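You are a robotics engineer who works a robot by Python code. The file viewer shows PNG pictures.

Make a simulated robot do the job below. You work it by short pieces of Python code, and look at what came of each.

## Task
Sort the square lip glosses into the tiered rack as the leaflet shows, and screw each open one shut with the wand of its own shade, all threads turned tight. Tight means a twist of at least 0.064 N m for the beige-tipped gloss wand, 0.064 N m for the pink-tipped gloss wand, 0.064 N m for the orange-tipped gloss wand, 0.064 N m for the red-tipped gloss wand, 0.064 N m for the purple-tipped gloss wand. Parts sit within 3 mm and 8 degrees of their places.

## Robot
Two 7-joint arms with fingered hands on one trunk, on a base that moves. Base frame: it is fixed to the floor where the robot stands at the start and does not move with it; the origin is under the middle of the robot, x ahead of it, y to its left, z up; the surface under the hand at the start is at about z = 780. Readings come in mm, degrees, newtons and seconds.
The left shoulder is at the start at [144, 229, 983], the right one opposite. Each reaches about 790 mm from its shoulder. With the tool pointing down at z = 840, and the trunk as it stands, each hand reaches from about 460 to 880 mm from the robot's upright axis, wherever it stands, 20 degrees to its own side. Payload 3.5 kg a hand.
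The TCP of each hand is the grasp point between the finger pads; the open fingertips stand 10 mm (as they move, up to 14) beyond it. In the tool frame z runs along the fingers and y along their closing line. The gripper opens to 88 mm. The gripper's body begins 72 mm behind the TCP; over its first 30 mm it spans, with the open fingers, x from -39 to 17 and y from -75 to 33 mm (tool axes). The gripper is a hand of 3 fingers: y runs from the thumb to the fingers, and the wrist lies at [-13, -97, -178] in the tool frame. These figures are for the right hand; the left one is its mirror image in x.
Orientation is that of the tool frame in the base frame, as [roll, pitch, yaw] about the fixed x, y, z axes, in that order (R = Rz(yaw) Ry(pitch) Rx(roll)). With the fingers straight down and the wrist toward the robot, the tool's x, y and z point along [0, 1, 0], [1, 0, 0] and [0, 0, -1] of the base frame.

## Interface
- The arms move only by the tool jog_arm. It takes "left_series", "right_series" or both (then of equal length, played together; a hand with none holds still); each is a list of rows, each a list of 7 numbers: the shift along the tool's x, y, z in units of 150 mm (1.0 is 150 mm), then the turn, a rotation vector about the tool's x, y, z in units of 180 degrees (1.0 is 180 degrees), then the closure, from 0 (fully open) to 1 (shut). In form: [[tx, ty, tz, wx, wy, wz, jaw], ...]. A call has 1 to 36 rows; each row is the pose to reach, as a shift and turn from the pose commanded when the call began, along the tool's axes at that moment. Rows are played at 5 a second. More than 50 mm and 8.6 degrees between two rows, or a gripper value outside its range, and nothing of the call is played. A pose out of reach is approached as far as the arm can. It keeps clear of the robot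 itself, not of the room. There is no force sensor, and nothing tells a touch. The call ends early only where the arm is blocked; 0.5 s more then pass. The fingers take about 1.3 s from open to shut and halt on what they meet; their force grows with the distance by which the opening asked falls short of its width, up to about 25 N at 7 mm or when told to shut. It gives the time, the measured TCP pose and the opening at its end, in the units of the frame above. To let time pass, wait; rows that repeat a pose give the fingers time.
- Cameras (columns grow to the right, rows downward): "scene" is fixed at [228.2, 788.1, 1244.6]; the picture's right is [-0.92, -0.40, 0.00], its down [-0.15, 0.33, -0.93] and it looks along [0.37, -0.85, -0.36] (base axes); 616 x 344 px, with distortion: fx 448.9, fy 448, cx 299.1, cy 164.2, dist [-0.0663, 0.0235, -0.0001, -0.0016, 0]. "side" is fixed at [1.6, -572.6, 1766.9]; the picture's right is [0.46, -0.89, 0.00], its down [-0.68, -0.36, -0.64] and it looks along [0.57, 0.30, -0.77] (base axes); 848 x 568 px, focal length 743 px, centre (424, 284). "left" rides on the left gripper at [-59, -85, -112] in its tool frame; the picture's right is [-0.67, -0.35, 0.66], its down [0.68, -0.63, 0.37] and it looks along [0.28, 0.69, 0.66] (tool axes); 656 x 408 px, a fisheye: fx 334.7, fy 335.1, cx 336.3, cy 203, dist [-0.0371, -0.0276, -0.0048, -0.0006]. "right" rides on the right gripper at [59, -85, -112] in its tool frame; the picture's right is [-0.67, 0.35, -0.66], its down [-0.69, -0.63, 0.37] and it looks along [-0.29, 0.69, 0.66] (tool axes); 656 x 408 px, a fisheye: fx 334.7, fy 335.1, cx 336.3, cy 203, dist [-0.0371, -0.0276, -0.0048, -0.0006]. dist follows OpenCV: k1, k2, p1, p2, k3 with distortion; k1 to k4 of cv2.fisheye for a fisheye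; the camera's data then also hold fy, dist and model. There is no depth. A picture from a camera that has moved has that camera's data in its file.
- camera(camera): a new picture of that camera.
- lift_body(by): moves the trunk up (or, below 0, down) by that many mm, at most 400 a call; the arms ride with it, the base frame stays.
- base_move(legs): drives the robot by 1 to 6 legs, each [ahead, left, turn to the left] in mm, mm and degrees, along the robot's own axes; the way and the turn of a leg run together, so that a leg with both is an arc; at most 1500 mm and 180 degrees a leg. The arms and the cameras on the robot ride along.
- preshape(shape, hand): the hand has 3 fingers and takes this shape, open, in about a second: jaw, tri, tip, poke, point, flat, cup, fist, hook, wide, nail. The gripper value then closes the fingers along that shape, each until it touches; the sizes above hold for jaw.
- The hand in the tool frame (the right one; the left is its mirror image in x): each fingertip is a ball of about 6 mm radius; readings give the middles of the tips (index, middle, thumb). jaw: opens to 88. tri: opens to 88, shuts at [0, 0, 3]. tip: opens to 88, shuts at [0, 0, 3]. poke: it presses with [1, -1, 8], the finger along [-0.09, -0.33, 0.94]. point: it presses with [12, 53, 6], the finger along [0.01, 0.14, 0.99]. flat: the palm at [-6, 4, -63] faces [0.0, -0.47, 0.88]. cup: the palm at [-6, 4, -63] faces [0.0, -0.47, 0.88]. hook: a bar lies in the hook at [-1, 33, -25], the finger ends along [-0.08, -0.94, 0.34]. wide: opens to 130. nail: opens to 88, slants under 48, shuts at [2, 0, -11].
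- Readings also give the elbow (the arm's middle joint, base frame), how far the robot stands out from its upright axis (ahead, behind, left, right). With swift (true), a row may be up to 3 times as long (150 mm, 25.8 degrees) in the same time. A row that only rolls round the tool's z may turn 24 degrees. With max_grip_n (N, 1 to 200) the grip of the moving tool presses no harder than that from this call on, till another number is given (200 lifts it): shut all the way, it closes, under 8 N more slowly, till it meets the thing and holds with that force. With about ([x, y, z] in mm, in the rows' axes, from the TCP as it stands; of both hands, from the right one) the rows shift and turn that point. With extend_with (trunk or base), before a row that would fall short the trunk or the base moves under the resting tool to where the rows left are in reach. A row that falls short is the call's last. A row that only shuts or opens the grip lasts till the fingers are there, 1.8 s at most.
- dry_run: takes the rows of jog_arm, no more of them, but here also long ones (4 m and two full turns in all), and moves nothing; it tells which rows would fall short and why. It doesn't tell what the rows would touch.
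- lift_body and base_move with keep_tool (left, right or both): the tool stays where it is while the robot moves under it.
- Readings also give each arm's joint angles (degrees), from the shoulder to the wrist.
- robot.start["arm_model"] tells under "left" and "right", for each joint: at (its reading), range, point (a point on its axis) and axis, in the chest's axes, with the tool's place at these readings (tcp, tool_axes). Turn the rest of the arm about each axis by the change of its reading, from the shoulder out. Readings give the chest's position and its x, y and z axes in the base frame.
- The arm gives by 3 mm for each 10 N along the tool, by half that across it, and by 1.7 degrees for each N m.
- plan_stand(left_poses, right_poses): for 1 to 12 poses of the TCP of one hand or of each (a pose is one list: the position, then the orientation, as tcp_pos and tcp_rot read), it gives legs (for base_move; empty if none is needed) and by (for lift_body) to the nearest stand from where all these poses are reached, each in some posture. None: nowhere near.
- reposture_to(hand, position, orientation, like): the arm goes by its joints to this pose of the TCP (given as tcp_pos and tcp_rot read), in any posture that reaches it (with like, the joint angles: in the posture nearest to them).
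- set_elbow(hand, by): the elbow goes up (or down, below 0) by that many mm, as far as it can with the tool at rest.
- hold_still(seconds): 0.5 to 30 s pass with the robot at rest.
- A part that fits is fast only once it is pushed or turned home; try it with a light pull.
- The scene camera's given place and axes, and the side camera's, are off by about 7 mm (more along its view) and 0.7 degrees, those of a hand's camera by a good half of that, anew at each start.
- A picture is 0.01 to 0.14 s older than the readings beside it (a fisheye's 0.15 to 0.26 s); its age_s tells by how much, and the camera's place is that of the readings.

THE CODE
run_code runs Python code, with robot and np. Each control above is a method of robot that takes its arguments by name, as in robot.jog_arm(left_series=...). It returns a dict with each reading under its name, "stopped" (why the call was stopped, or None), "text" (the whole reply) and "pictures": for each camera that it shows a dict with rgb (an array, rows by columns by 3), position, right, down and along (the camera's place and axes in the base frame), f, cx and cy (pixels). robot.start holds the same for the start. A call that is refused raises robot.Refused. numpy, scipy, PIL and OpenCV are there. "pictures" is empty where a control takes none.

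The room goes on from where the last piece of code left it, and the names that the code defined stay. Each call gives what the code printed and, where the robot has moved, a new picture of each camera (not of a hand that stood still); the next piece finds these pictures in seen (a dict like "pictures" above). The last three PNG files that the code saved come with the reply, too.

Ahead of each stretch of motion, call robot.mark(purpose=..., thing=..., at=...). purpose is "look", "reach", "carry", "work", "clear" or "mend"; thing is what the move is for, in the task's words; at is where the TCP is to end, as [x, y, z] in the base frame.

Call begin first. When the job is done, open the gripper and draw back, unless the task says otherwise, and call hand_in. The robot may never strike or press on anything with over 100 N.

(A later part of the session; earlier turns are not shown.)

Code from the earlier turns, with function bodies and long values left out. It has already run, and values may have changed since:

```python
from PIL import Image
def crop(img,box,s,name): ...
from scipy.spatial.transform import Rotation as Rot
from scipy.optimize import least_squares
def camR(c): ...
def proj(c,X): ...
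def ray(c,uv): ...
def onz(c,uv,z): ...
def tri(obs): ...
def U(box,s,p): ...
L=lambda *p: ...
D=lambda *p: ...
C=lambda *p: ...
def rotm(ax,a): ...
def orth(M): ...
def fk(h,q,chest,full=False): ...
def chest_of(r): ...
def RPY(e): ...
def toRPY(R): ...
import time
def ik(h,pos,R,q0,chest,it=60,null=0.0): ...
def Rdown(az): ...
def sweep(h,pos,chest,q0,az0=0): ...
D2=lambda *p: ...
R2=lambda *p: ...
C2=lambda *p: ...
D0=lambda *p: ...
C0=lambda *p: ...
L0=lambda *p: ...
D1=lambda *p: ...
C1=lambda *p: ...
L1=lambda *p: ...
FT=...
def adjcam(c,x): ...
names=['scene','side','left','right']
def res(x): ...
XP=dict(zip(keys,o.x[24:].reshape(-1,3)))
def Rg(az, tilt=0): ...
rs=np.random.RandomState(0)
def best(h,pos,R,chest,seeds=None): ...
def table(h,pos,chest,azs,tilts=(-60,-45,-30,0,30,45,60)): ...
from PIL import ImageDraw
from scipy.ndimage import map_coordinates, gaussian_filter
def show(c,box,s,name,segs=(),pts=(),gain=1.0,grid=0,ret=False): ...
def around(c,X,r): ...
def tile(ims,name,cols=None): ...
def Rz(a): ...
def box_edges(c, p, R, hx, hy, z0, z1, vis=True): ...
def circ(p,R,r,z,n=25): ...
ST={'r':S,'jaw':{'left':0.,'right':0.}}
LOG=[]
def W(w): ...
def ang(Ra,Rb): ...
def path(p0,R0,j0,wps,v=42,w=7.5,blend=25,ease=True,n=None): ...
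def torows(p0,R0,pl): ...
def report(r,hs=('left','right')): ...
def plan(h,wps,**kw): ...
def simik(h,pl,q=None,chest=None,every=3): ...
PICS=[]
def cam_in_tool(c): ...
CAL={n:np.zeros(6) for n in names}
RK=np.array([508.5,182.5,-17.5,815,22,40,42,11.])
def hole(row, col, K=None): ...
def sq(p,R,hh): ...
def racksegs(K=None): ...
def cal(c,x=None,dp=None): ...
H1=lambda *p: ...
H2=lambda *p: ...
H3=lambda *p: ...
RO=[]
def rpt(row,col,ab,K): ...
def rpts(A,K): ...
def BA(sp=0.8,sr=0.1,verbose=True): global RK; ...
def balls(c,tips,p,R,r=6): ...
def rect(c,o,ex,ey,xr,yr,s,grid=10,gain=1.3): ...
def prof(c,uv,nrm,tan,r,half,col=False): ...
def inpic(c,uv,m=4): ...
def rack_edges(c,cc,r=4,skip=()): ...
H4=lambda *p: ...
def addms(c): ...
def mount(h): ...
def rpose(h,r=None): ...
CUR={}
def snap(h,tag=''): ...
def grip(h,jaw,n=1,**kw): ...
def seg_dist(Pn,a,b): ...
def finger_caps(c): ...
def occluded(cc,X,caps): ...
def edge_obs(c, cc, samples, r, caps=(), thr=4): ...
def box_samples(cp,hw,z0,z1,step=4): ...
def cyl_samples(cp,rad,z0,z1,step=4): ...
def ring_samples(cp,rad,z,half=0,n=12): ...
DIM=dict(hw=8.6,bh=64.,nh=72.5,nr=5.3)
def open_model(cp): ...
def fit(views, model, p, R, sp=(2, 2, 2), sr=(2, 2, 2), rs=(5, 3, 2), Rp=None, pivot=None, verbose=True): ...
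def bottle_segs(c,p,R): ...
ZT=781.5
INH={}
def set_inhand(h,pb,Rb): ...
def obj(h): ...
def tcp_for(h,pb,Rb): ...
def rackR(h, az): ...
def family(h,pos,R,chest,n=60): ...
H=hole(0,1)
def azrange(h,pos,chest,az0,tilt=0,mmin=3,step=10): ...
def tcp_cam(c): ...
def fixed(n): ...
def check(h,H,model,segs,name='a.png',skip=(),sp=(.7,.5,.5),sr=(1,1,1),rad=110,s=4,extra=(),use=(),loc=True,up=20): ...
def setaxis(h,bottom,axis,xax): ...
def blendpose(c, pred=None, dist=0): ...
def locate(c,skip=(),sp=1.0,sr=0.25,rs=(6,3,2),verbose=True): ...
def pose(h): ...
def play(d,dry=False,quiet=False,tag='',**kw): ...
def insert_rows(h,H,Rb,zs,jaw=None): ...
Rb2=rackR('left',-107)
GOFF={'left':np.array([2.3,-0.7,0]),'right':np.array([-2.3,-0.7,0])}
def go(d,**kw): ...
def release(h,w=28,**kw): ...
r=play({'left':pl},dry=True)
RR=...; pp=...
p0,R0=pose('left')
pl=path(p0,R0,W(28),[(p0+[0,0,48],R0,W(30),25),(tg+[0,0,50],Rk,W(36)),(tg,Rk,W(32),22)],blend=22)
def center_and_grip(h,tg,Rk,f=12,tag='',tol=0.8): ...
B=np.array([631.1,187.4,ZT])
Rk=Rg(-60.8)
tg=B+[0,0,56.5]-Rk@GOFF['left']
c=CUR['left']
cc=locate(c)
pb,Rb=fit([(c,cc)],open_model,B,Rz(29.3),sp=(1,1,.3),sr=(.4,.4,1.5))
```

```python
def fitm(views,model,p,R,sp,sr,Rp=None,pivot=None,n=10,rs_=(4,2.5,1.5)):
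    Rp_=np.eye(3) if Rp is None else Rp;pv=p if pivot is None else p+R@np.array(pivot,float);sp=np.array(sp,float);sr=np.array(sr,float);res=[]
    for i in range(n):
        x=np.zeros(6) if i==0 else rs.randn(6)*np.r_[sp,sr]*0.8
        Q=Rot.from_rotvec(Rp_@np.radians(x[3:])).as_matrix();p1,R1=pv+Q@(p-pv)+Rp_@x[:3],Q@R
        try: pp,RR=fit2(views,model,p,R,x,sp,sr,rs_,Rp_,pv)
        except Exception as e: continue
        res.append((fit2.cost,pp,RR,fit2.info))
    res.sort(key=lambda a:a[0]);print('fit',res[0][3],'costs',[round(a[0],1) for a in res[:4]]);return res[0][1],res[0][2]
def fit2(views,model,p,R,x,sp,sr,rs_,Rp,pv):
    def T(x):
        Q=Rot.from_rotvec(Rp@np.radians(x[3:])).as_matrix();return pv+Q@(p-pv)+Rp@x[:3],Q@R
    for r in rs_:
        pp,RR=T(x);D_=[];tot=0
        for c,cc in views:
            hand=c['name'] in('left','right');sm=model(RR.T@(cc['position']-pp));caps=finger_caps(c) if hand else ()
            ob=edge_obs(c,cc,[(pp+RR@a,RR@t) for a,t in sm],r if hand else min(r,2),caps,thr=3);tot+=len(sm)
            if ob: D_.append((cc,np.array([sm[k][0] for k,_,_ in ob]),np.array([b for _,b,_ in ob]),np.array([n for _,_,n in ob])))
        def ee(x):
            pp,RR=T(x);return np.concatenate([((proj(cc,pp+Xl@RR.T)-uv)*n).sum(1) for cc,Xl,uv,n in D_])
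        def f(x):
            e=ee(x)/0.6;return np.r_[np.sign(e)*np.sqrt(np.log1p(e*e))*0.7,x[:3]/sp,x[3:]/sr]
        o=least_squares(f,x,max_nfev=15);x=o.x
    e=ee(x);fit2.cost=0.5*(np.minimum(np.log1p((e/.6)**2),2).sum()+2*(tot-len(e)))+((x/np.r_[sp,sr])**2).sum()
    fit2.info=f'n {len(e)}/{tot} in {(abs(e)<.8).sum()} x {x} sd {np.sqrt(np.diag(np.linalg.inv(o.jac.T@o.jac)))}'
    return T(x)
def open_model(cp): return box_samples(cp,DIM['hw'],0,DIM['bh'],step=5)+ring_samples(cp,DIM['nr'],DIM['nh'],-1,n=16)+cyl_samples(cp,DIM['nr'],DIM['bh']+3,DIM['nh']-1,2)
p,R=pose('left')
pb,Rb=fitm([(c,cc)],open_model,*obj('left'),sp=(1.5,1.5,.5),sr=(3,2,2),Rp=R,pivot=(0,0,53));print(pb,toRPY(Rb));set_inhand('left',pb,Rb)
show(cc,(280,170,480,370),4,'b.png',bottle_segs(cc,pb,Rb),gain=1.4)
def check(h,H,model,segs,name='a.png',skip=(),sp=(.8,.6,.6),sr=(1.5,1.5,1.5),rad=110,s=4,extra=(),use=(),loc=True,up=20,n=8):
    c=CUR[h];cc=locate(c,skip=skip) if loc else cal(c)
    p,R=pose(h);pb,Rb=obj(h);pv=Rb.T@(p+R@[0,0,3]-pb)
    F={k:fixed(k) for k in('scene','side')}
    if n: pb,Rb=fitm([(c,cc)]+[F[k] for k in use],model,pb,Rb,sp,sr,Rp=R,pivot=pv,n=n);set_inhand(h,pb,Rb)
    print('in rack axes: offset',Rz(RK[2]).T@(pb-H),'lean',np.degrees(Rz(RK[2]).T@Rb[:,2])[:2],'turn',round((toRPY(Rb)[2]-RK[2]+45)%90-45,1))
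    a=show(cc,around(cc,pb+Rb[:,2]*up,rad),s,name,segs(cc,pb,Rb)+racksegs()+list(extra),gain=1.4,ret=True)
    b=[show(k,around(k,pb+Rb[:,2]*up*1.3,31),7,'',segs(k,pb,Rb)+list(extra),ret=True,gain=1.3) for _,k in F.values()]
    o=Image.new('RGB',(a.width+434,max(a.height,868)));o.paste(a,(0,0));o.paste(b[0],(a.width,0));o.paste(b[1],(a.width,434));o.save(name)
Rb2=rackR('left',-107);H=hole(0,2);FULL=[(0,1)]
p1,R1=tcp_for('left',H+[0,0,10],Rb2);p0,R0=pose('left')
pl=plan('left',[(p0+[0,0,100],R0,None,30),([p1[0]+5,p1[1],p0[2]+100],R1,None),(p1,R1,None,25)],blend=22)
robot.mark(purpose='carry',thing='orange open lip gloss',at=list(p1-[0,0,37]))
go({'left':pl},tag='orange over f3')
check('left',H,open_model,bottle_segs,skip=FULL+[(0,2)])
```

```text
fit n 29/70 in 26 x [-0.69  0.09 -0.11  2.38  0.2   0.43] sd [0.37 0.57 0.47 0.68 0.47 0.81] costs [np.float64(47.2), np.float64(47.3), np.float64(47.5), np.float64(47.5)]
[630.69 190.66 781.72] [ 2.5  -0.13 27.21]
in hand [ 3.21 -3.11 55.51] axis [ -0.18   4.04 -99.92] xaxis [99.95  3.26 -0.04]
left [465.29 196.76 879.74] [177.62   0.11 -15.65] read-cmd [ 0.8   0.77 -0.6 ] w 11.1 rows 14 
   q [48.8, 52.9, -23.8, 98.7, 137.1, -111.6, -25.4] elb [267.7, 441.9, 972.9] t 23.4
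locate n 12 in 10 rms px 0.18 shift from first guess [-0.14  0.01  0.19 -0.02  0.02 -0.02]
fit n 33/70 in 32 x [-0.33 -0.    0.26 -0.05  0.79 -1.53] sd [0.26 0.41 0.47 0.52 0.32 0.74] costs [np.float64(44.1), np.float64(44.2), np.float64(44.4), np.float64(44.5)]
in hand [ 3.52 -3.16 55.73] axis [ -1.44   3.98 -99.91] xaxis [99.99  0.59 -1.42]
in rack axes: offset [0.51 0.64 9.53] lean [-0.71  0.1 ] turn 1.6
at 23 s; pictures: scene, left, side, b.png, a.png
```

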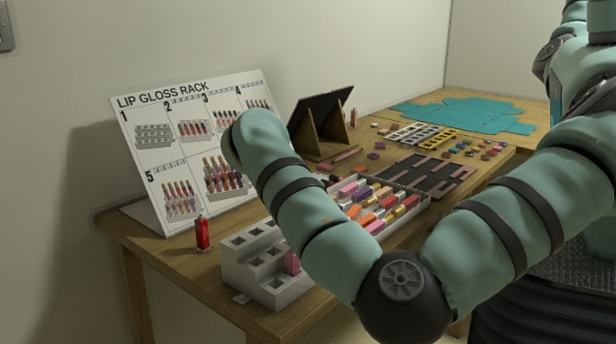

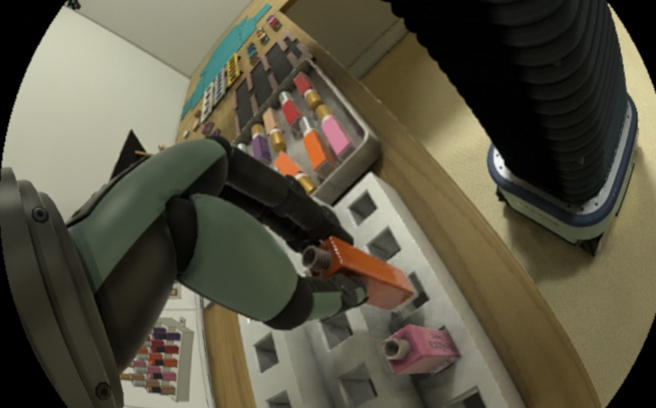

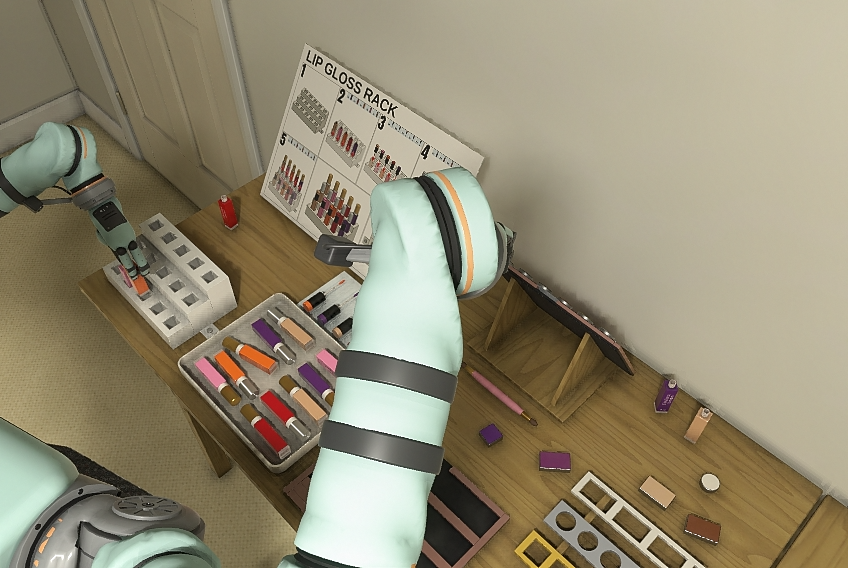

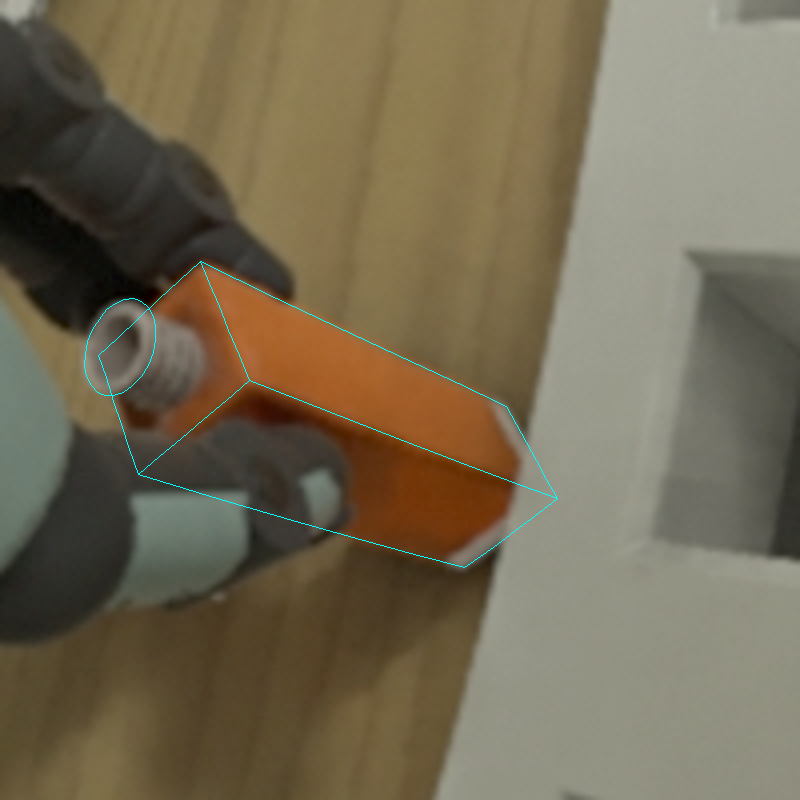

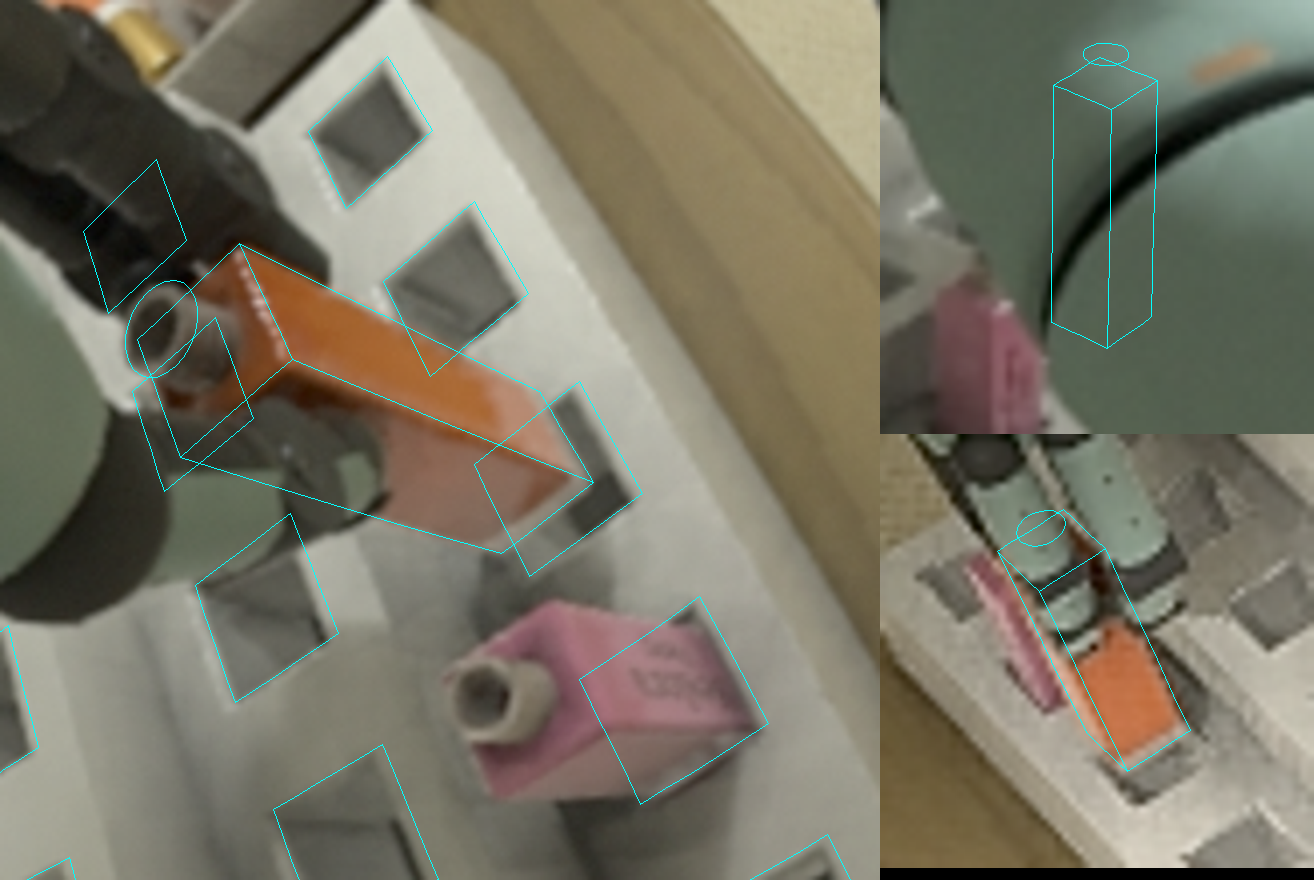

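```python
def rack_edges(c,cc,r=4,skip=()):
    out=[];gray=c['rgb'].astype(float).mean(2);caps=(finger_caps(c) if c['name'] in('left','right') else [])+OCC(c)
    for row in range(3):
        for col in range(5):
            if (row,col) in skip: continue
            for (a,b),(ta,tb) in(((1,0),(0,1)),((-1,0),(0,1)),((0,1),(1,0)),((0,-1),(1,0))):
              for off in(-.42,.42):
                A=np.array([row,col,a+ta*off,b+tb*off],float);X=rpts([A,A+[0,0,ta*.3,tb*.3],A+[0,0,a*.3,b*.3]],RK)
                uv,u1,uo=proj(cc,X)
                if not(inpic(c,uv,6) and inpic(c,uo,6)) or occluded(cc,X[0],caps): continue
                tan=u1-uv;half=np.linalg.norm(tan);tan/=half;n=np.array([-tan[1],tan[0]]);n*=np.sign(n@(uo-uv))
                if abs(n@(uo-uv))<2.0: continue
                ts=np.arange(-r-1.5,r+1.51,.25);ls=np.linspace(-half,half,7);Q=uv+ts[:,None,None]*n+ls[None,:,None]*tan
                V=map_coordinates(gray,[Q[...,1],Q[...,0]],order=1,mode='nearest');pr=V.mean(1)
                px=c['rgb'][int(round(np.clip(uv[1]+n[1]*r,0,gray.shape[0]-1))),int(round(np.clip(uv[0]+n[0]*r,0,gray.shape[1]-1)))].astype(float)
                if pr[-1]<45 or V[-1].std()>0.08*pr[-1] or (px.max()-px.min())>0.28*px.max() or px[1]>px[0]*1.12: continue
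                gr=gaussian_filter(np.gradient(pr),1.5)*4
                pk=[i for i in range(3,len(ts)-3) if gr[i]>=gr[i-1] and gr[i]>gr[i+1] and gr[i]>max(0.035*pr[-1],0.3*gr.max())]
                if not pk: continue
                i=pk[-1];t=ts[i]+.25*.5*(gr[i-1]-gr[i+1])/(gr[i-1]-2*gr[i]+gr[i+1])
                out.append((c,uv+t*n,n,A))
    return out
TOPS={(0,1):45}
def OCC(c):
    o=[(hole(*k),hole(*k)+[0,0,v-8],11.5) for k,v in TOPS.items()]
    h=c['name']
    if h in HELD:
        p,R=tcp_cam(c);pb=p+R@INH[h][0];a=R@INH[h][1][:,2];o.append((pb+a*HELD[h][0],pb+a*HELD[h][1],HELD[h][2]))
    return o
HELD={'left':(7,60,12)}
def showE(c,box,s,name):
    cc=cal(c);im=show(cc,box,s,'',racksegs(),gain=1.4,ret=True);d=ImageDraw.Draw(im)
    for _,uv,n,A in c['E']:
        u,v=(uv-box[:2]+.5)*s-.5;d.ellipse([u-2,v-2,u+2,v+2],fill=(255,0,0))
    im.save(name)
c=CUR['left'];locate(c,skip=[(0,1),(0,2)],sp=1.5,sr=.4);showE(c,(230,150,500,408),4,'a.png')
```

```text
locate n 36 in 29 rms px 0.17 shift from first guess [-1.51  0.1  -0.04 -0.    0.12  0.04]
at 23 s; pictures: a.png
```

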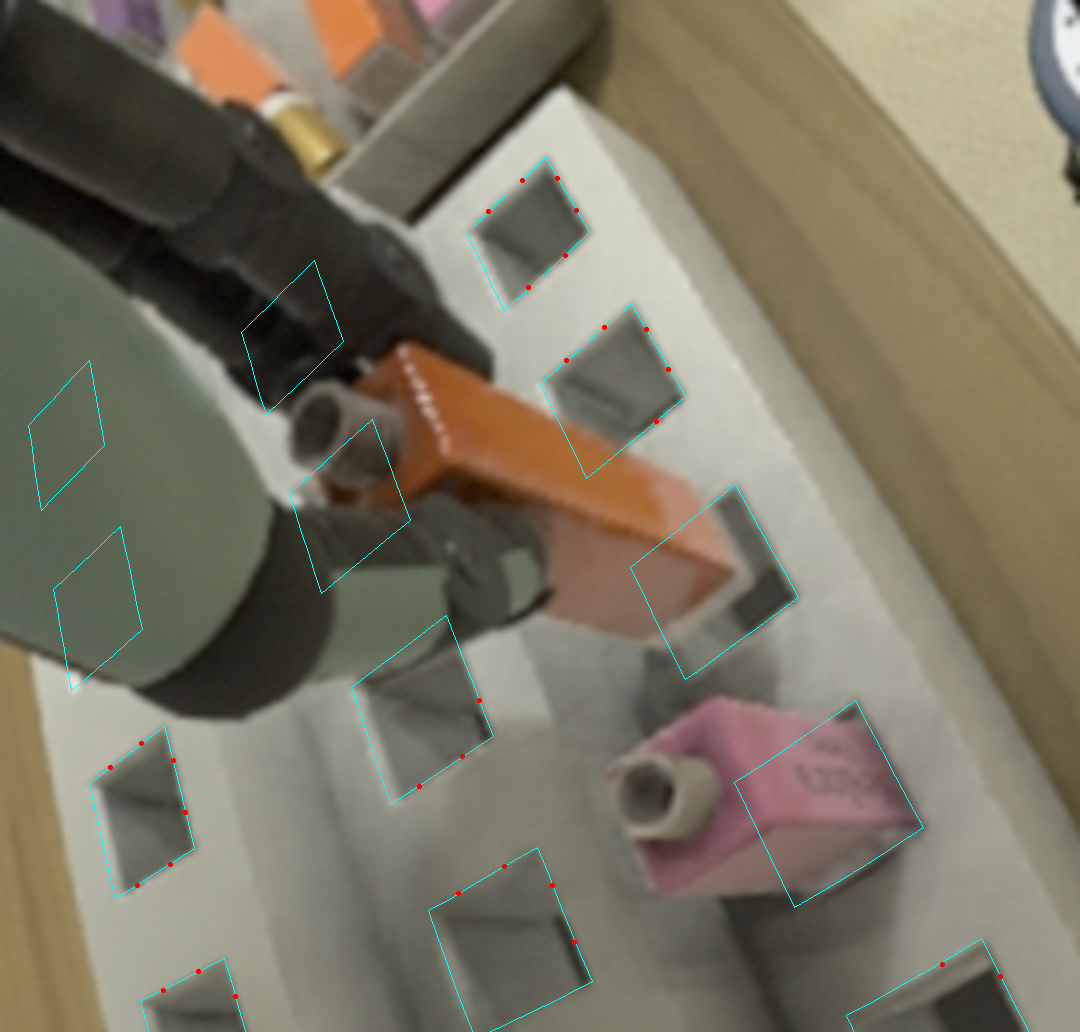

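```python
DEP=27.5
pb,Rb=obj('left');print(Rz(RK[2]).T@(pb-H))
setaxis('left',[3.4,-3.0,55.7],[-1.0,3.8,-100],[100,0.5,0])
Rb2=rackR('left',-107)
r=go({'left':insert_rows('left',H,Rb2,[6,1,-5,-14,-22,-27.5])},tag='orange in')
def open_model_top(cp): return box_samples(cp,DIM['hw'],32,DIM['bh'],step=5)[:]+ring_samples(cp,DIM['nr'],DIM['nh'],-1,n=16)+cyl_samples(cp,DIM['nr'],DIM['bh']+3,DIM['nh']-1,2)
check('left',H,open_model_top,bottle_segs,skip=FULL+[(0,2)],up=45,n=3)
```

```text
[-1.03  0.32  9.2 ]
left [465.63 195.81 842.78] [177.92   0.54 -17.22] read-cmd [ 1.99 -0.95 -0.37] w 10.7 rows 6 
   q [46.6, 49.8, -25.0, 95.8, 133.3, -111.4, -30.0] elb [264.0, 427.8, 956.5] t 25.0
locate n 29 in 25 rms px 0.28 shift from first guess [-1.12  1.13  0.32 -0.01  0.04  0.16]
fit n 11/49 in 10 x [-0.34 -0.17  0.2   0.23 -0.25 -0.64] sd [0.27 0.43 0.47 1.27 0.76 1.11] costs [np.float64(40.5), np.float64(40.5), np.float64(40.5)]
in hand [ 2.8  -3.42 55.91] axis [ -0.51   4.22 -99.91] xaxis [100.    -0.58  -0.54]
in rack axes: offset [ -1.05   1.27 -27.54] lean [ 0.28 -0.32] turn 0.9
at 25 s; pictures: scene, left, side, a.png
```

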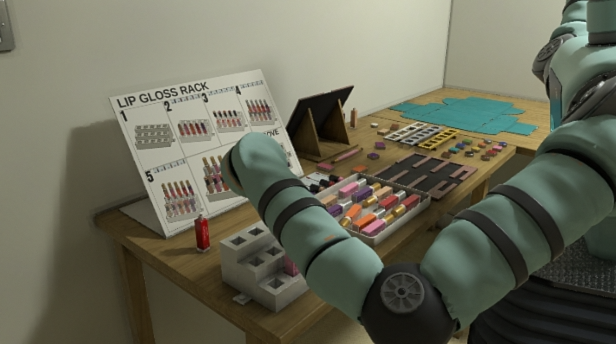

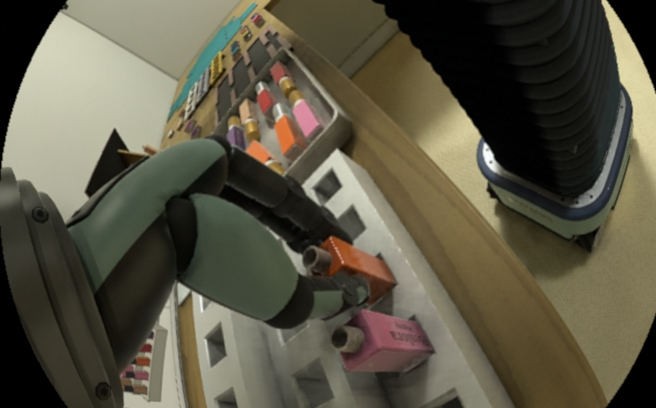

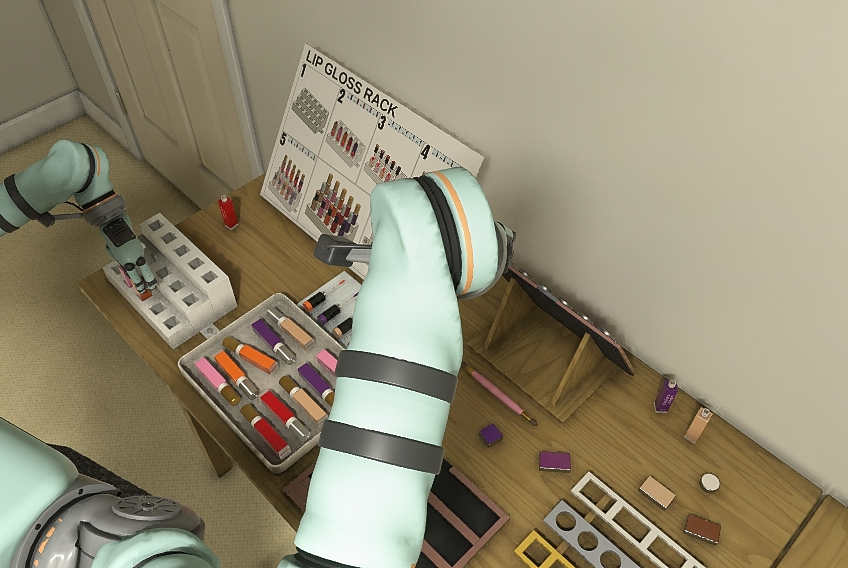

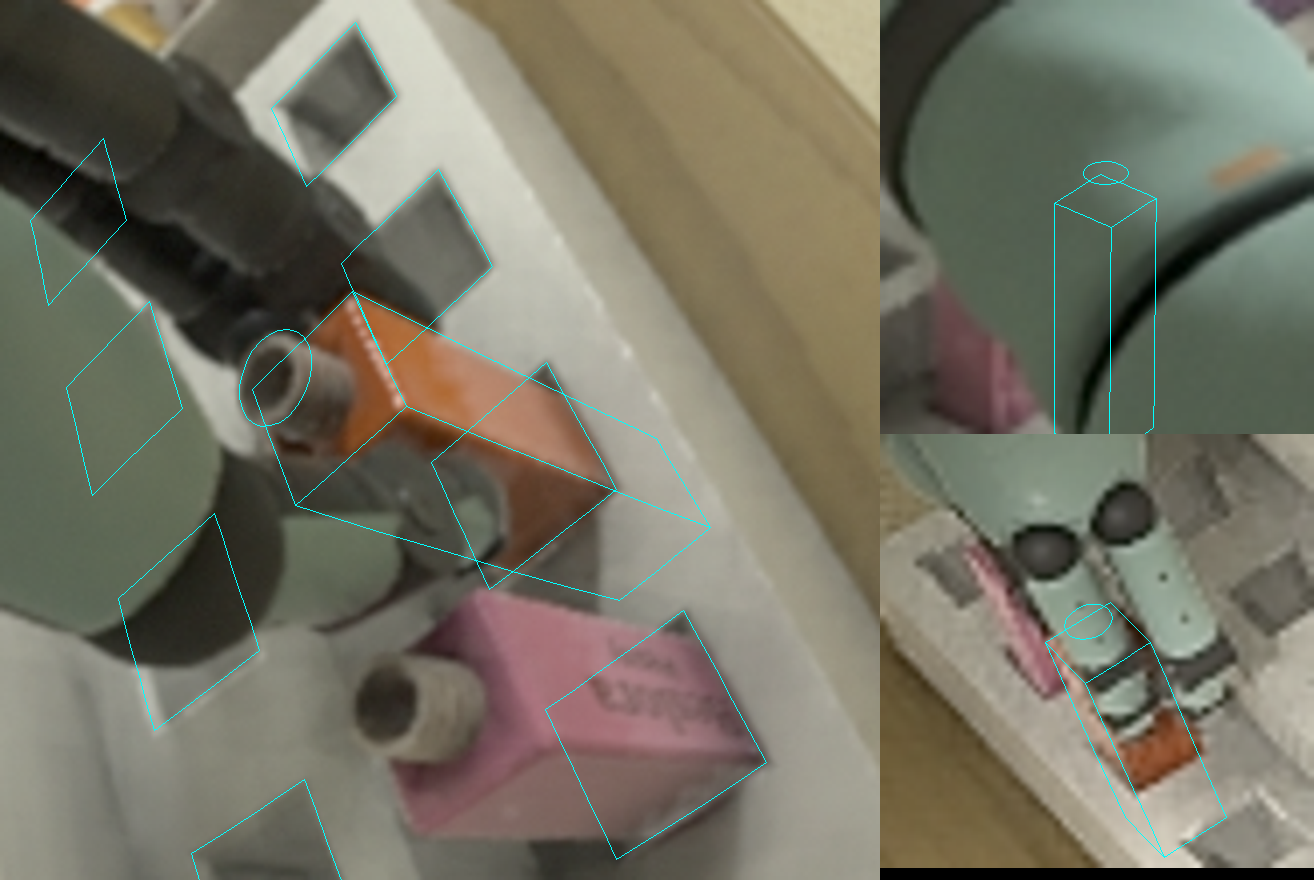

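```python
def readmean(c):
    d={k:v for k,v in c.items() if k not in('dp','dp0')};blendpose(d);return d['dp']
def BA2(pics,sp=0.9,sr=0.2):
    global RK
    keys=list(FT);pl_={id(c):c for k in keys for c,uv in FT[k]};pl_.update({id(ob[0]):ob[0] for ob in RO});pl_.update({id(c):c for c in pics});pl_=list(pl_.values())
    hp=[c for c in pl_ if c['name'] in('left','right')];hi={id(c):i for i,c in enumerate(hp)};G={};D0_=np.array([readmean(c) for c in hp])
    for c in pl_:
        f=[(j,uv) for j,k in enumerate(keys) for cc,uv in FT[k] if cc is c];ro=[ob for ob in RO if ob[0] is c];eo=c.get('E',[])
        G[id(c)]=(np.array([a for a,b in f],int),np.array([b for a,b in f]),np.array([[ob[2],ob[3],*ob[4]] for ob in ro]),np.array([ob[1] for ob in ro]),np.array([ob[3] for ob in eo]),np.array([ob[1] for ob in eo]),np.array([ob[2] for ob in eo]))
    nh=len(hp);X0=np.array([XP[k] if k in XP else tri([(cal(c),uv) for c,uv in FT[k]])[0] for k in keys])
    x0=np.r_[np.concatenate([CAL[n] for n in names]),RK,np.concatenate([c.get('dp',np.zeros(6)) for c in hp]),X0.ravel()]
    def res(x):
        K=x[24:32];dps=x[32:32+6*nh].reshape(-1,6);X=x[32+6*nh:].reshape(-1,3);r=[]
        for c in pl_:
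            i=names.index(c['name']);cc=cal(c,x[6*i:6*i+6],dps[hi[id(c)]] if id(c) in hi else None)
            j,uv,A,uv2,A3,uv3,n3=G[id(c)]
            if len(j): r.append(((proj(cc,X[j])-uv)/0.5).ravel())
            if len(A): r.append(((proj(cc,rpts(A,K))-uv2)/0.5).ravel())
            if len(A3): r.append(((proj(cc,rpts(A3,K))-uv3)*n3).sum(1)/0.6)
        for i in range(4):
            s=1 if i<2 else .55;r+=[x[6*i:6*i+3]/(4.5*s),x[6*i+3:6*i+6]/(.4*s)]
        r+=[(dps-D0_)[:,:3].ravel()/sp,(dps-D0_)[:,3:].ravel()/sr]
        return np.concatenate(r)
    o=least_squares(res,x0,loss='soft_l1',max_nfev=12);x=o.x
    for i,n in enumerate(names): CAL[n]=x[6*i:6*i+6]
    RK=x[24:32]
    for c,d in zip(hp,x[32:32+6*nh].reshape(-1,6)): c['dp']=d
    XP.update(zip(keys,x[32+6*nh:].reshape(-1,3)))
    print('rms',np.sqrt((o.fun**2).mean()));print(x[:24].reshape(4,6));print('RK',RK)
    for c,d0 in zip(hp,D0_): print(c['name'],c.get('tag'),len(c.get('E',[])),c['dp']-d0)
# re-detect the rims in the earlier pictures
keep=(dict(HELD),dict(TOPS),dict(INH))
for c in PICS:
    if c['tag'] in('hover pink','at pink','pink over f2','at orange','pink in'):
        HELD.clear();TOPS.clear()
        if 'pink over' in c['tag'] or 'pink in' in c['tag']: HELD['left']=(7,60,12)
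        if c['tag']=='at orange': TOPS[(0,1)]=45
        c['dp0']=c['dp'].copy();locate(c,skip=[(0,1)] if c['tag'] in('pink in','at orange') else (),verbose=False,sp=1.5,sr=.4)
HELD.clear();HELD.update(keep[0]);TOPS.clear();TOPS.update(keep[1])
t=time.time();BA2([c for c in PICS if c['tag'] in('hover pink','at pink','pink over f2','at orange','pink in','orange over f3','orange in')]);print(time.time()-t)
```

```text
rms 0.5777167352695014
[[ 0.02 -0.85 -0.1   0.38 -0.08 -0.22]
 [-1.15  4.66  1.54 -0.18 -0.16  0.23]
 [-0.93  1.81  1.8   0.32 -0.01 -0.1 ]
 [ 1.16  0.53 -1.07 -0.13  0.06 -0.1 ]]
RK [507.92 182.21 -17.61 816.19  21.92  39.82  41.86  10.69]
left None 0 [-0.37 -0.03 -0.07 -0.17  0.15  0.04]
left hover pink 67 [ 0.21 -0.4  -0.78  0.07  0.01 -0.04]
left at pink 51 [ 0.66  0.08  0.21  0.09 -0.08 -0.01]
right None 0 [ 0.07  0.14  0.13  0.05 -0.1   0.08]
left pink over f2 75 [ 0.46 -0.34 -0.32 -0.19 -0.12  0.05]
left pink over f2 35 [ 0.04  0.01  0.44 -0.09  0.   -0.02]
left pink in 32 [-0.4   0.54  2.53 -0.02 -0.02 -0.06]
left at orange 57 [ 0.13 -0.37 -0.05  0.09  0.07  0.08]
left orange over f3 29 [-0.16 -0.49 -0.72  0.02  0.07 -0.03]
left orange in 25 [-0.54  1.15 -0.05  0.    0.07  0.07]
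1.8331491947174072
at 25 s; pictures: none, as the robot has not moved
```

```python
V=[(c,cal(c)) for c in PICS[:2]]
for B_,yw in(([629,124,783],8),([630.5,186,783],29.5)):
    p_,R_=fit(V,open_model,np.array(B_,float),Rz(yw),sr=(.05,.05,3),verbose=False);print(p_,toRPY(R_)[2])
print(XP['redtop'],XP['pinktop'],XP['ortop'],XP['rackcorner'])
ZT=783.0;GOFF={'left':np.array([2.0,0.3,0]),'right':np.array([-2.0,0.3,0])}
F={k:fixed(k) for k in('scene','side')}
B,Rb=fitm([F['scene'],F['side']],open_model,np.r_[XP['redtop'][:2],ZT],Rz(-12),(1.5,1.5,.3),(.05,.05,5),n=5);print(B,toRPY(Rb))
tile([show(k,around(k,B+[0,0,35],31),9,'',bottle_segs(k,B,Rb),ret=True,gain=1.3) for _,k in F.values()],'c.png')
yaw=toRPY(Rb)[2];Rk=Rg(yaw-90);tg=B+[0,0,56.5]-Rk@GOFF['left']
def mk(p0,R0): return path(p0,R0,W(27),[(p0+[0,0,48],R0,W(28),25),(tg+[0,0,50],Rk,W(40)),(tg,Rk,W(36),22)],blend=22)
p0,R0=pose('left');r=play({'left':mk(p0,R0)},dry=True);simik('left',mk(p0,R0))
if 'every row' in r['text']:
    robot.mark(purpose='clear',thing='orange open lip gloss',at=list(p0+[0,0,48]))
    release('left',27,tag='orange released');HELD.clear();TOPS[(0,2)]=45;FULL.append((0,2))
    robot.mark(purpose='reach',thing='red open lip gloss',at=list(tg))
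    go({'left':mk(*pose('left'))},tag='at red');c=CUR['left'];cc=locate(c,skip=FULL)
    pb,Rb=fitm([(c,cc)],open_model,B,Rb,(2,2,.3),(.05,.05,4));print(pb,toRPY(Rb));set_inhand('left',pb,Rb)
    show(cc,(280,170,480,370),4,'b.png',bottle_segs(cc,pb,Rb),gain=1.4)
```

```text
[628.97 124.55 783.92] 6.360632246404388
[630.27 186.08 784.56] 28.712455726892067
[685.27 189.55 856.19] [629.97 123.2  855.41] [631.57 185.66 855.31] [418.78 102.97 784.1 ]
fit n 135/140 in 112 x [-0.07  0.83 -0.01  0.   -0.    1.4 ] sd [0.24 0.28 0.24 0.05 0.05 1.87] costs [np.float64(33.9), np.float64(33.9), np.float64(33.9), np.float64(33.9)]
[685.2  190.38 782.99] [  0.   -0.  -10.6]
11 rows; left hand would fall short: row 8, 9, 10, 11 (row 8: the arm is stretched; short by 35.0 mm and 1.0 degrees; the last pose is in reach with the trunk moved by -100.0 mm; with extend_with the robot looks for a place from which the rows are in reach)
left fingertips at the last pose, as now bent (base frame): [[677.0, 181.0, 837.0], [690.0, 177.0, 838.0], [686.0, 205.0, 838.0]]
0 [466. 196. 851.] [  49.   52.  -29.   95.  135. -108.  -32.] 0.0 29 [269. 437. 971.]
3 [520. 195. 890.] [  62.   52.  -35.   82.  140. -110.  -33.] 0.0 24 [ 309.  418. 1013.]
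6 [644. 192. 890.] [  88.   27.  -22.   15.  119. -121.  -57.] 3.6 13 [ 387.  267. 1082.]
9 [683. 191. 847.] [ 89.  29. -68.  15. 152. -99. -71.] 43.6 12 [ 386.  268. 1070.]
10 [683. 191. 839.] [ 89.  29. -72.  15. 155. -97. -72.] 44.7 9 [ 385.  268. 1067.]
at 25 s; pictures: scene, side, c.png
```

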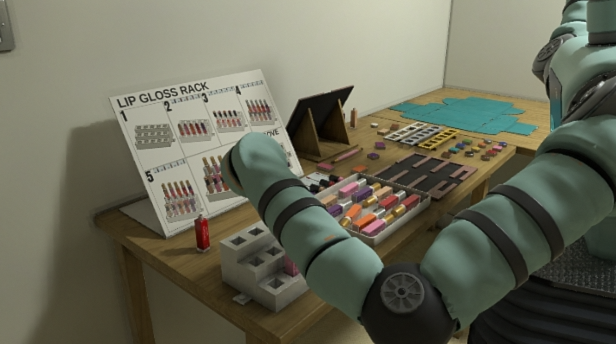

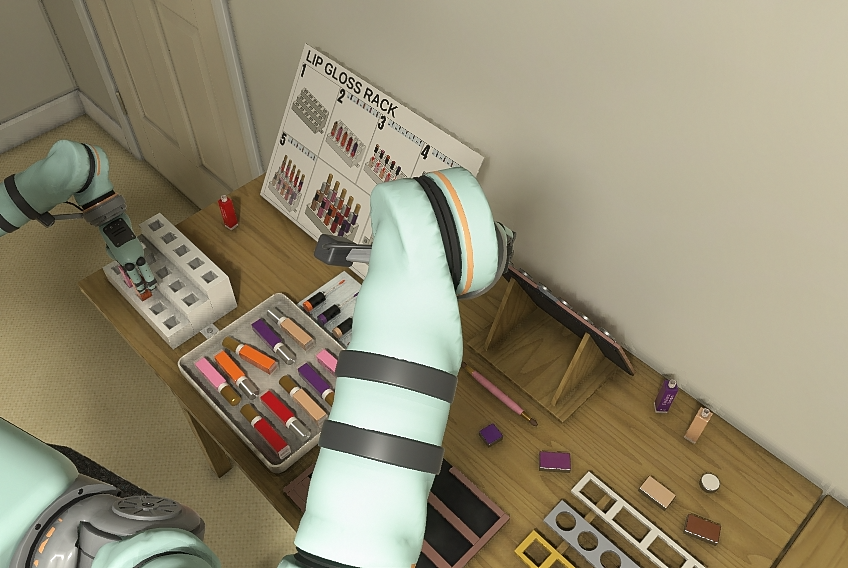

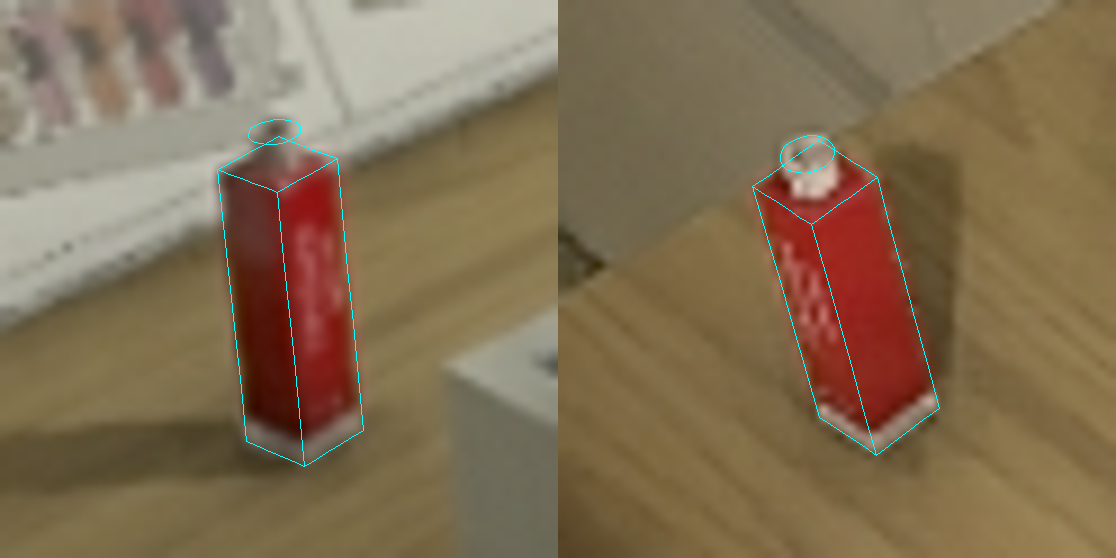

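```python
GC={'left':np.array([2.0,0.3,2.8]),'right':np.array([-2.0,0.3,2.8])}
ZT=783.3
Rk=Rg(yaw-90,25);tg=np.r_[B[:2],ZT+52.5]-Rk@GC['left']
def mk(p0,R0): return path(p0,R0,W(27),[(p0+[0,0,48],R0,W(28),25),(tg+[-12,0,50],Rk,W(40)),(tg,Rk,W(36),22)],blend=22)
p0,R0=pose('left');r=play({'left':mk(p0,R0)},dry=True);simik('left',mk(p0,R0))
if 'every row' in r['text']:
    robot.mark(purpose='clear',thing='orange open lip gloss',at=list(p0+[0,0,48]))
    release('left',27,tag='orange released');HELD.clear();TOPS[(0,2)]=45;FULL.append((0,2))
    robot.mark(purpose='reach',thing='red open lip gloss',at=list(tg))
    go({'left':mk(*pose('left'))},tag='at red');c=CUR['left'];cc=locate(c,skip=FULL)
    pb,Rb=fitm([(c,cc)],open_model,np.r_[B[:2],ZT],Rb,(2,2,.3),(.05,.05,4));print(pb,toRPY(Rb));set_inhand('left',pb,Rb)
    show(cc,(260,170,480,390),4,'b.png',bottle_segs(cc,pb,Rb),gain=1.4)
    p,R=pose('left');print('grip point in tool',R.T@(pb+[0,0,52.5]-p))
```

```text
0 [466. 196. 850.] [  49.   52.  -29.   95.  135. -108.  -32.] 0.0 29 [269. 437. 971.]
3 [516. 195. 890.] [  58.   53.  -31.   89.  135. -104.  -36.] 0.0 29 [ 294.  430. 1002.]
6 [638. 192. 888.] [  65.   39.  -23.   64.  116. -100.  -56.] 0.0 48 [335. 365. 993.]
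9 [681. 191. 844.] [ 67.  30. -14.  47. 104. -95. -73.] 0.0 45 [351. 320. 986.]
10 [682. 191. 837.] [ 67.  29. -12.  45. 102. -95. -74.] 0.0 43 [351. 315. 984.]
left [466.57 196.05 842.31] [178.01   0.54 -17.11] read-cmd [ 0.65 -1.04 -0.41] w 24.7 rows 1 
   q [46.5, 49.8, -25.0, 95.8, 133.3, -111.4, -30.0] elb [264.0, 427.8, 956.5] t 26.4
left [682.32 190.22 837.77] [179.85 -25.18 -10.72] read-cmd [ 0.01 -1.32  0.37] w 35.7 rows 11 
   q [65.9, 29.5, -13.0, 47.7, 103.1, -95.3, -73.3] elb [349.5, 318.8, 983.1] t 29.0
few edges 3
fit n 41/70 in 37 x [ 0.2  -1.02 -0.09  0.   -0.    2.28] sd [0.31 0.39 0.27 0.05 0.05 0.73] costs [np.float64(36.4), np.float64(36.4), np.float64(38.6), np.float64(38.6)]
[685.4  189.36 783.21] [ 0.   -0.   -8.32]
in hand [-20.33   0.13  50.73] axis [ 42.55   0.24 -90.5 ] xaxis [90.42 -4.31 42.5 ]
grip point in tool [2.01 0.26 3.22]
at 29 s; pictures: scene, left, side, b.png
```

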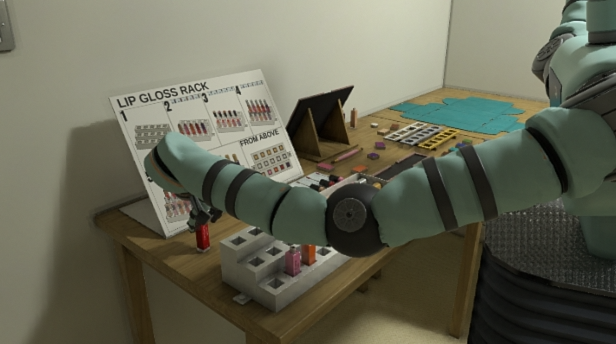

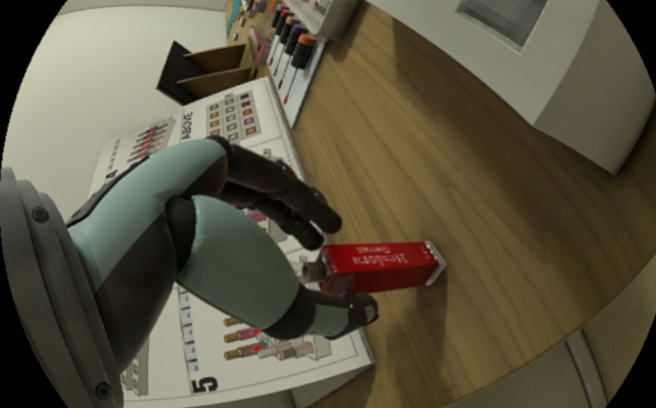

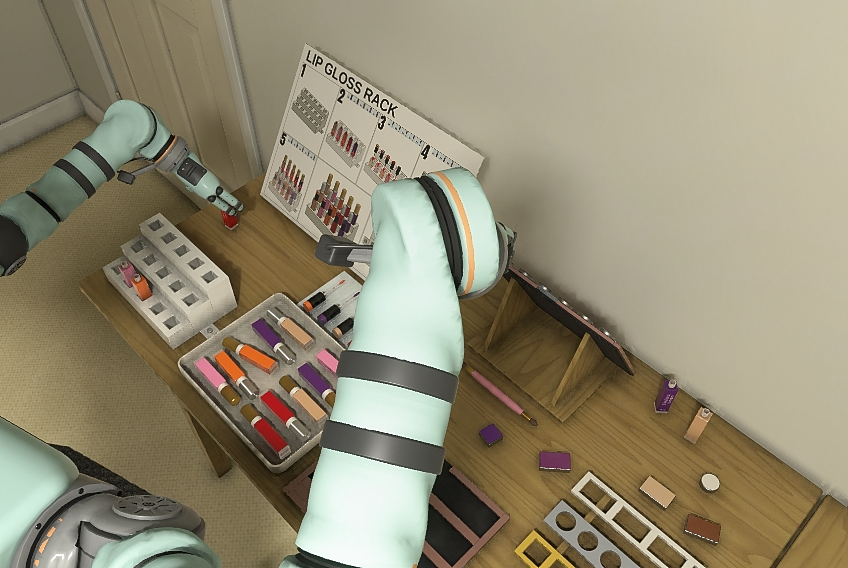

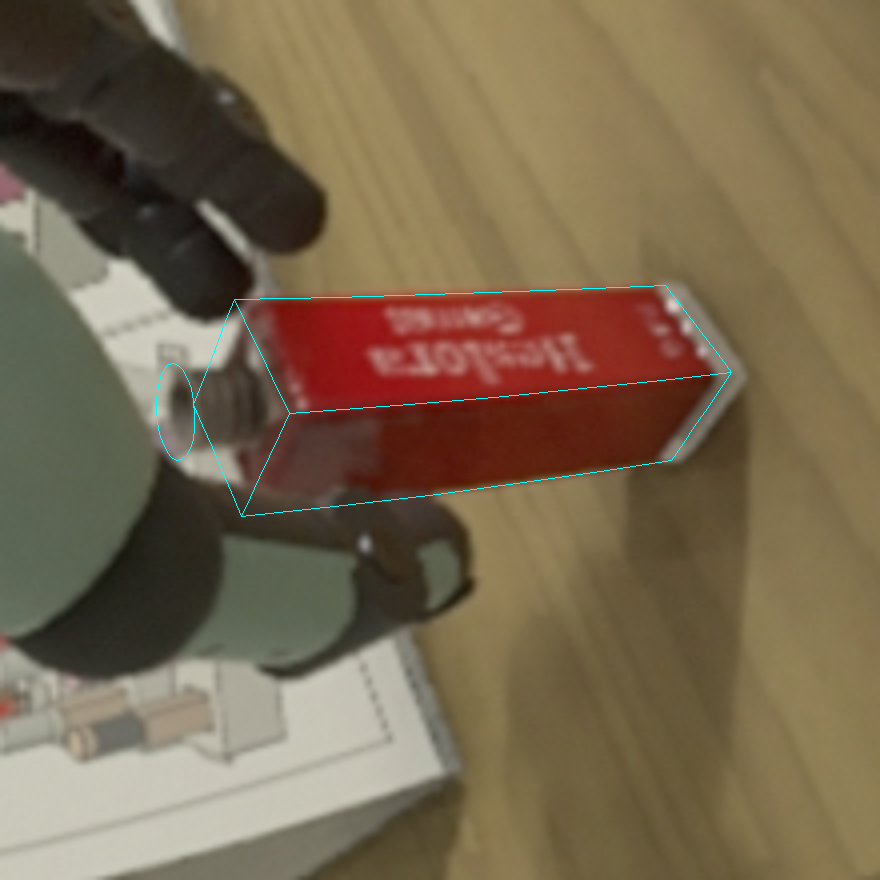

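```python
pb,Rb=fitm([(c,cc)],open_model,np.r_[B[:2],ZT-1.5],Rb,(1.5,1.5,1.5),(.2,.2,3));print(pb,toRPY(Rb))
p,R=pose('left');g=R.T@(pb+Rb[:,2]*53-p);print('grip point in tool',g)
Rk=Rg((toRPY(Rb)[2]+yaw)/2-90,25)
center_and_grip('left',pb+[0,0,53]-Rk@GC['left'],Rk,tag='red held',tol=1.2)
c=CUR['left'];cc=cal(c);p,R=pose('left')
pb,Rb=fitm([(c,cc)],open_model,pb,Rb,(1.5,1.,1.5),(2,2,2),Rp=R,pivot=(0,0,53));set_inhand('left',pb,Rb)
show(cc,(260,170,480,390),4,'b.png',bottle_segs(cc,pb,Rb),gain=1.4)
HELD['left']=(7,60,12)
Rb2=rackR('left',-107);H=hole(0,3)
p1,R1=tcp_for('left',H+[0,0,10],Rb2);p0,R0=pose('left')
pl=plan('left',[(p0+[-15,0,100],R0,None,30),([p1[0]+5,p1[1],p0[2]+100],R1,None),(p1,R1,None,25)],blend=22)
simik('left',pl)
robot.mark(purpose='carry',thing='red open lip gloss',at=list(p1-[0,0,37]))
go({'left':pl},tag='red over f4')
check('left',H,open_model,bottle_segs,skip=FULL+[(0,3)])
```

```text
fit n 43/70 in 41 x [-0.41 -0.34 -0.52 -0.02  0.08  0.53] sd [0.43 0.52 0.52 0.18 0.17 0.71] costs [np.float64(34.2), np.float64(34.2), np.float64(34.3), np.float64(34.4)]
[684.79 190.05 781.28] [-0.03  0.07 -7.79]
grip point in tool [ 0.8  -0.33  4.24]
left [681.91 190.88 836.21] [-179.96  -25.08   -9.29] read-cmd [0.1  0.19 0.71] w 14.0 rows 2 
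   q [65.1, 29.6, -13.2, 49.2, 102.1, -94.0, -71.9] elb [344.8, 323.1, 979.0] t 30.8
   tips [[-6.2, 12.4, 3.5], [9.4, 13.2, 2.9], [-0.7, -12.9, 2.0]]
fit n 35/70 in 33 x [-1.51  1.27 -0.82  1.03  1.84  0.15] sd [0.68 0.67 1.1  0.9  1.06 0.86] costs [np.float64(44.6), np.float64(44.6), np.float64(44.6), np.float64(44.7)]
in hand [-20.55   0.74  50.88] axis [ 39.57   1.63 -91.82] xaxis [91.81 -3.1  39.51]
0 [681. 191. 845.] [ 66.  29. -12.  49. 101. -95. -71.] 0.0 47 [348. 319. 980.]
3 [668. 191. 924.] [  68.   34.  -12.   60.  108. -104.  -56.] 0.0 56 [ 351.  338. 1001.]
6 [568. 176. 936.] [  56.   45.  -17.   92.  119. -102.  -41.] 0.0 45 [303. 404. 978.]
9 [462. 159. 930.] [ 46.  57. -20. 116. 122. -92. -37.] 0.0 28 [252. 458. 983.]
12 [455. 159. 881.] [ 41.  57. -23. 116. 116. -85. -43.] 0.0 28 [233. 462. 966.]
left [455.26 158.77 882.29] [178.98 -23.35 -18.82] read-cmd [-0.1  -0.13  1.72] w 13.3 rows 13 
   q [36.2, 45.6, -12.4, 117.2, 115.9, -101.4, -36.2] elb [227.3, 429.9, 919.5] t 33.9
locate n 31 in 24 rms px 0.21 shift from first guess [ 0.76 -0.38 -0.02 -0.06 -0.05  0.1 ]
fit n 34/70 in 29 x [ 0.2   0.05  0.11 -1.56 -0.68  0.39] sd [0.46 0.42 0.55 0.71 0.74 0.78] costs [np.float64(46.2), np.float64(46.4), np.float64(46.4), np.float64(47.3)]
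in hand [-20.93   1.95  50.71] axis [ 40.66  -0.59 -91.36] xaxis [91.35 -1.38 40.67]
in rack axes: offset [ 0.71 -1.38 11.45] lean [0.61 1.3 ] turn -0.7
at 34 s; pictures: scene, left, side, b.png, a.png
```

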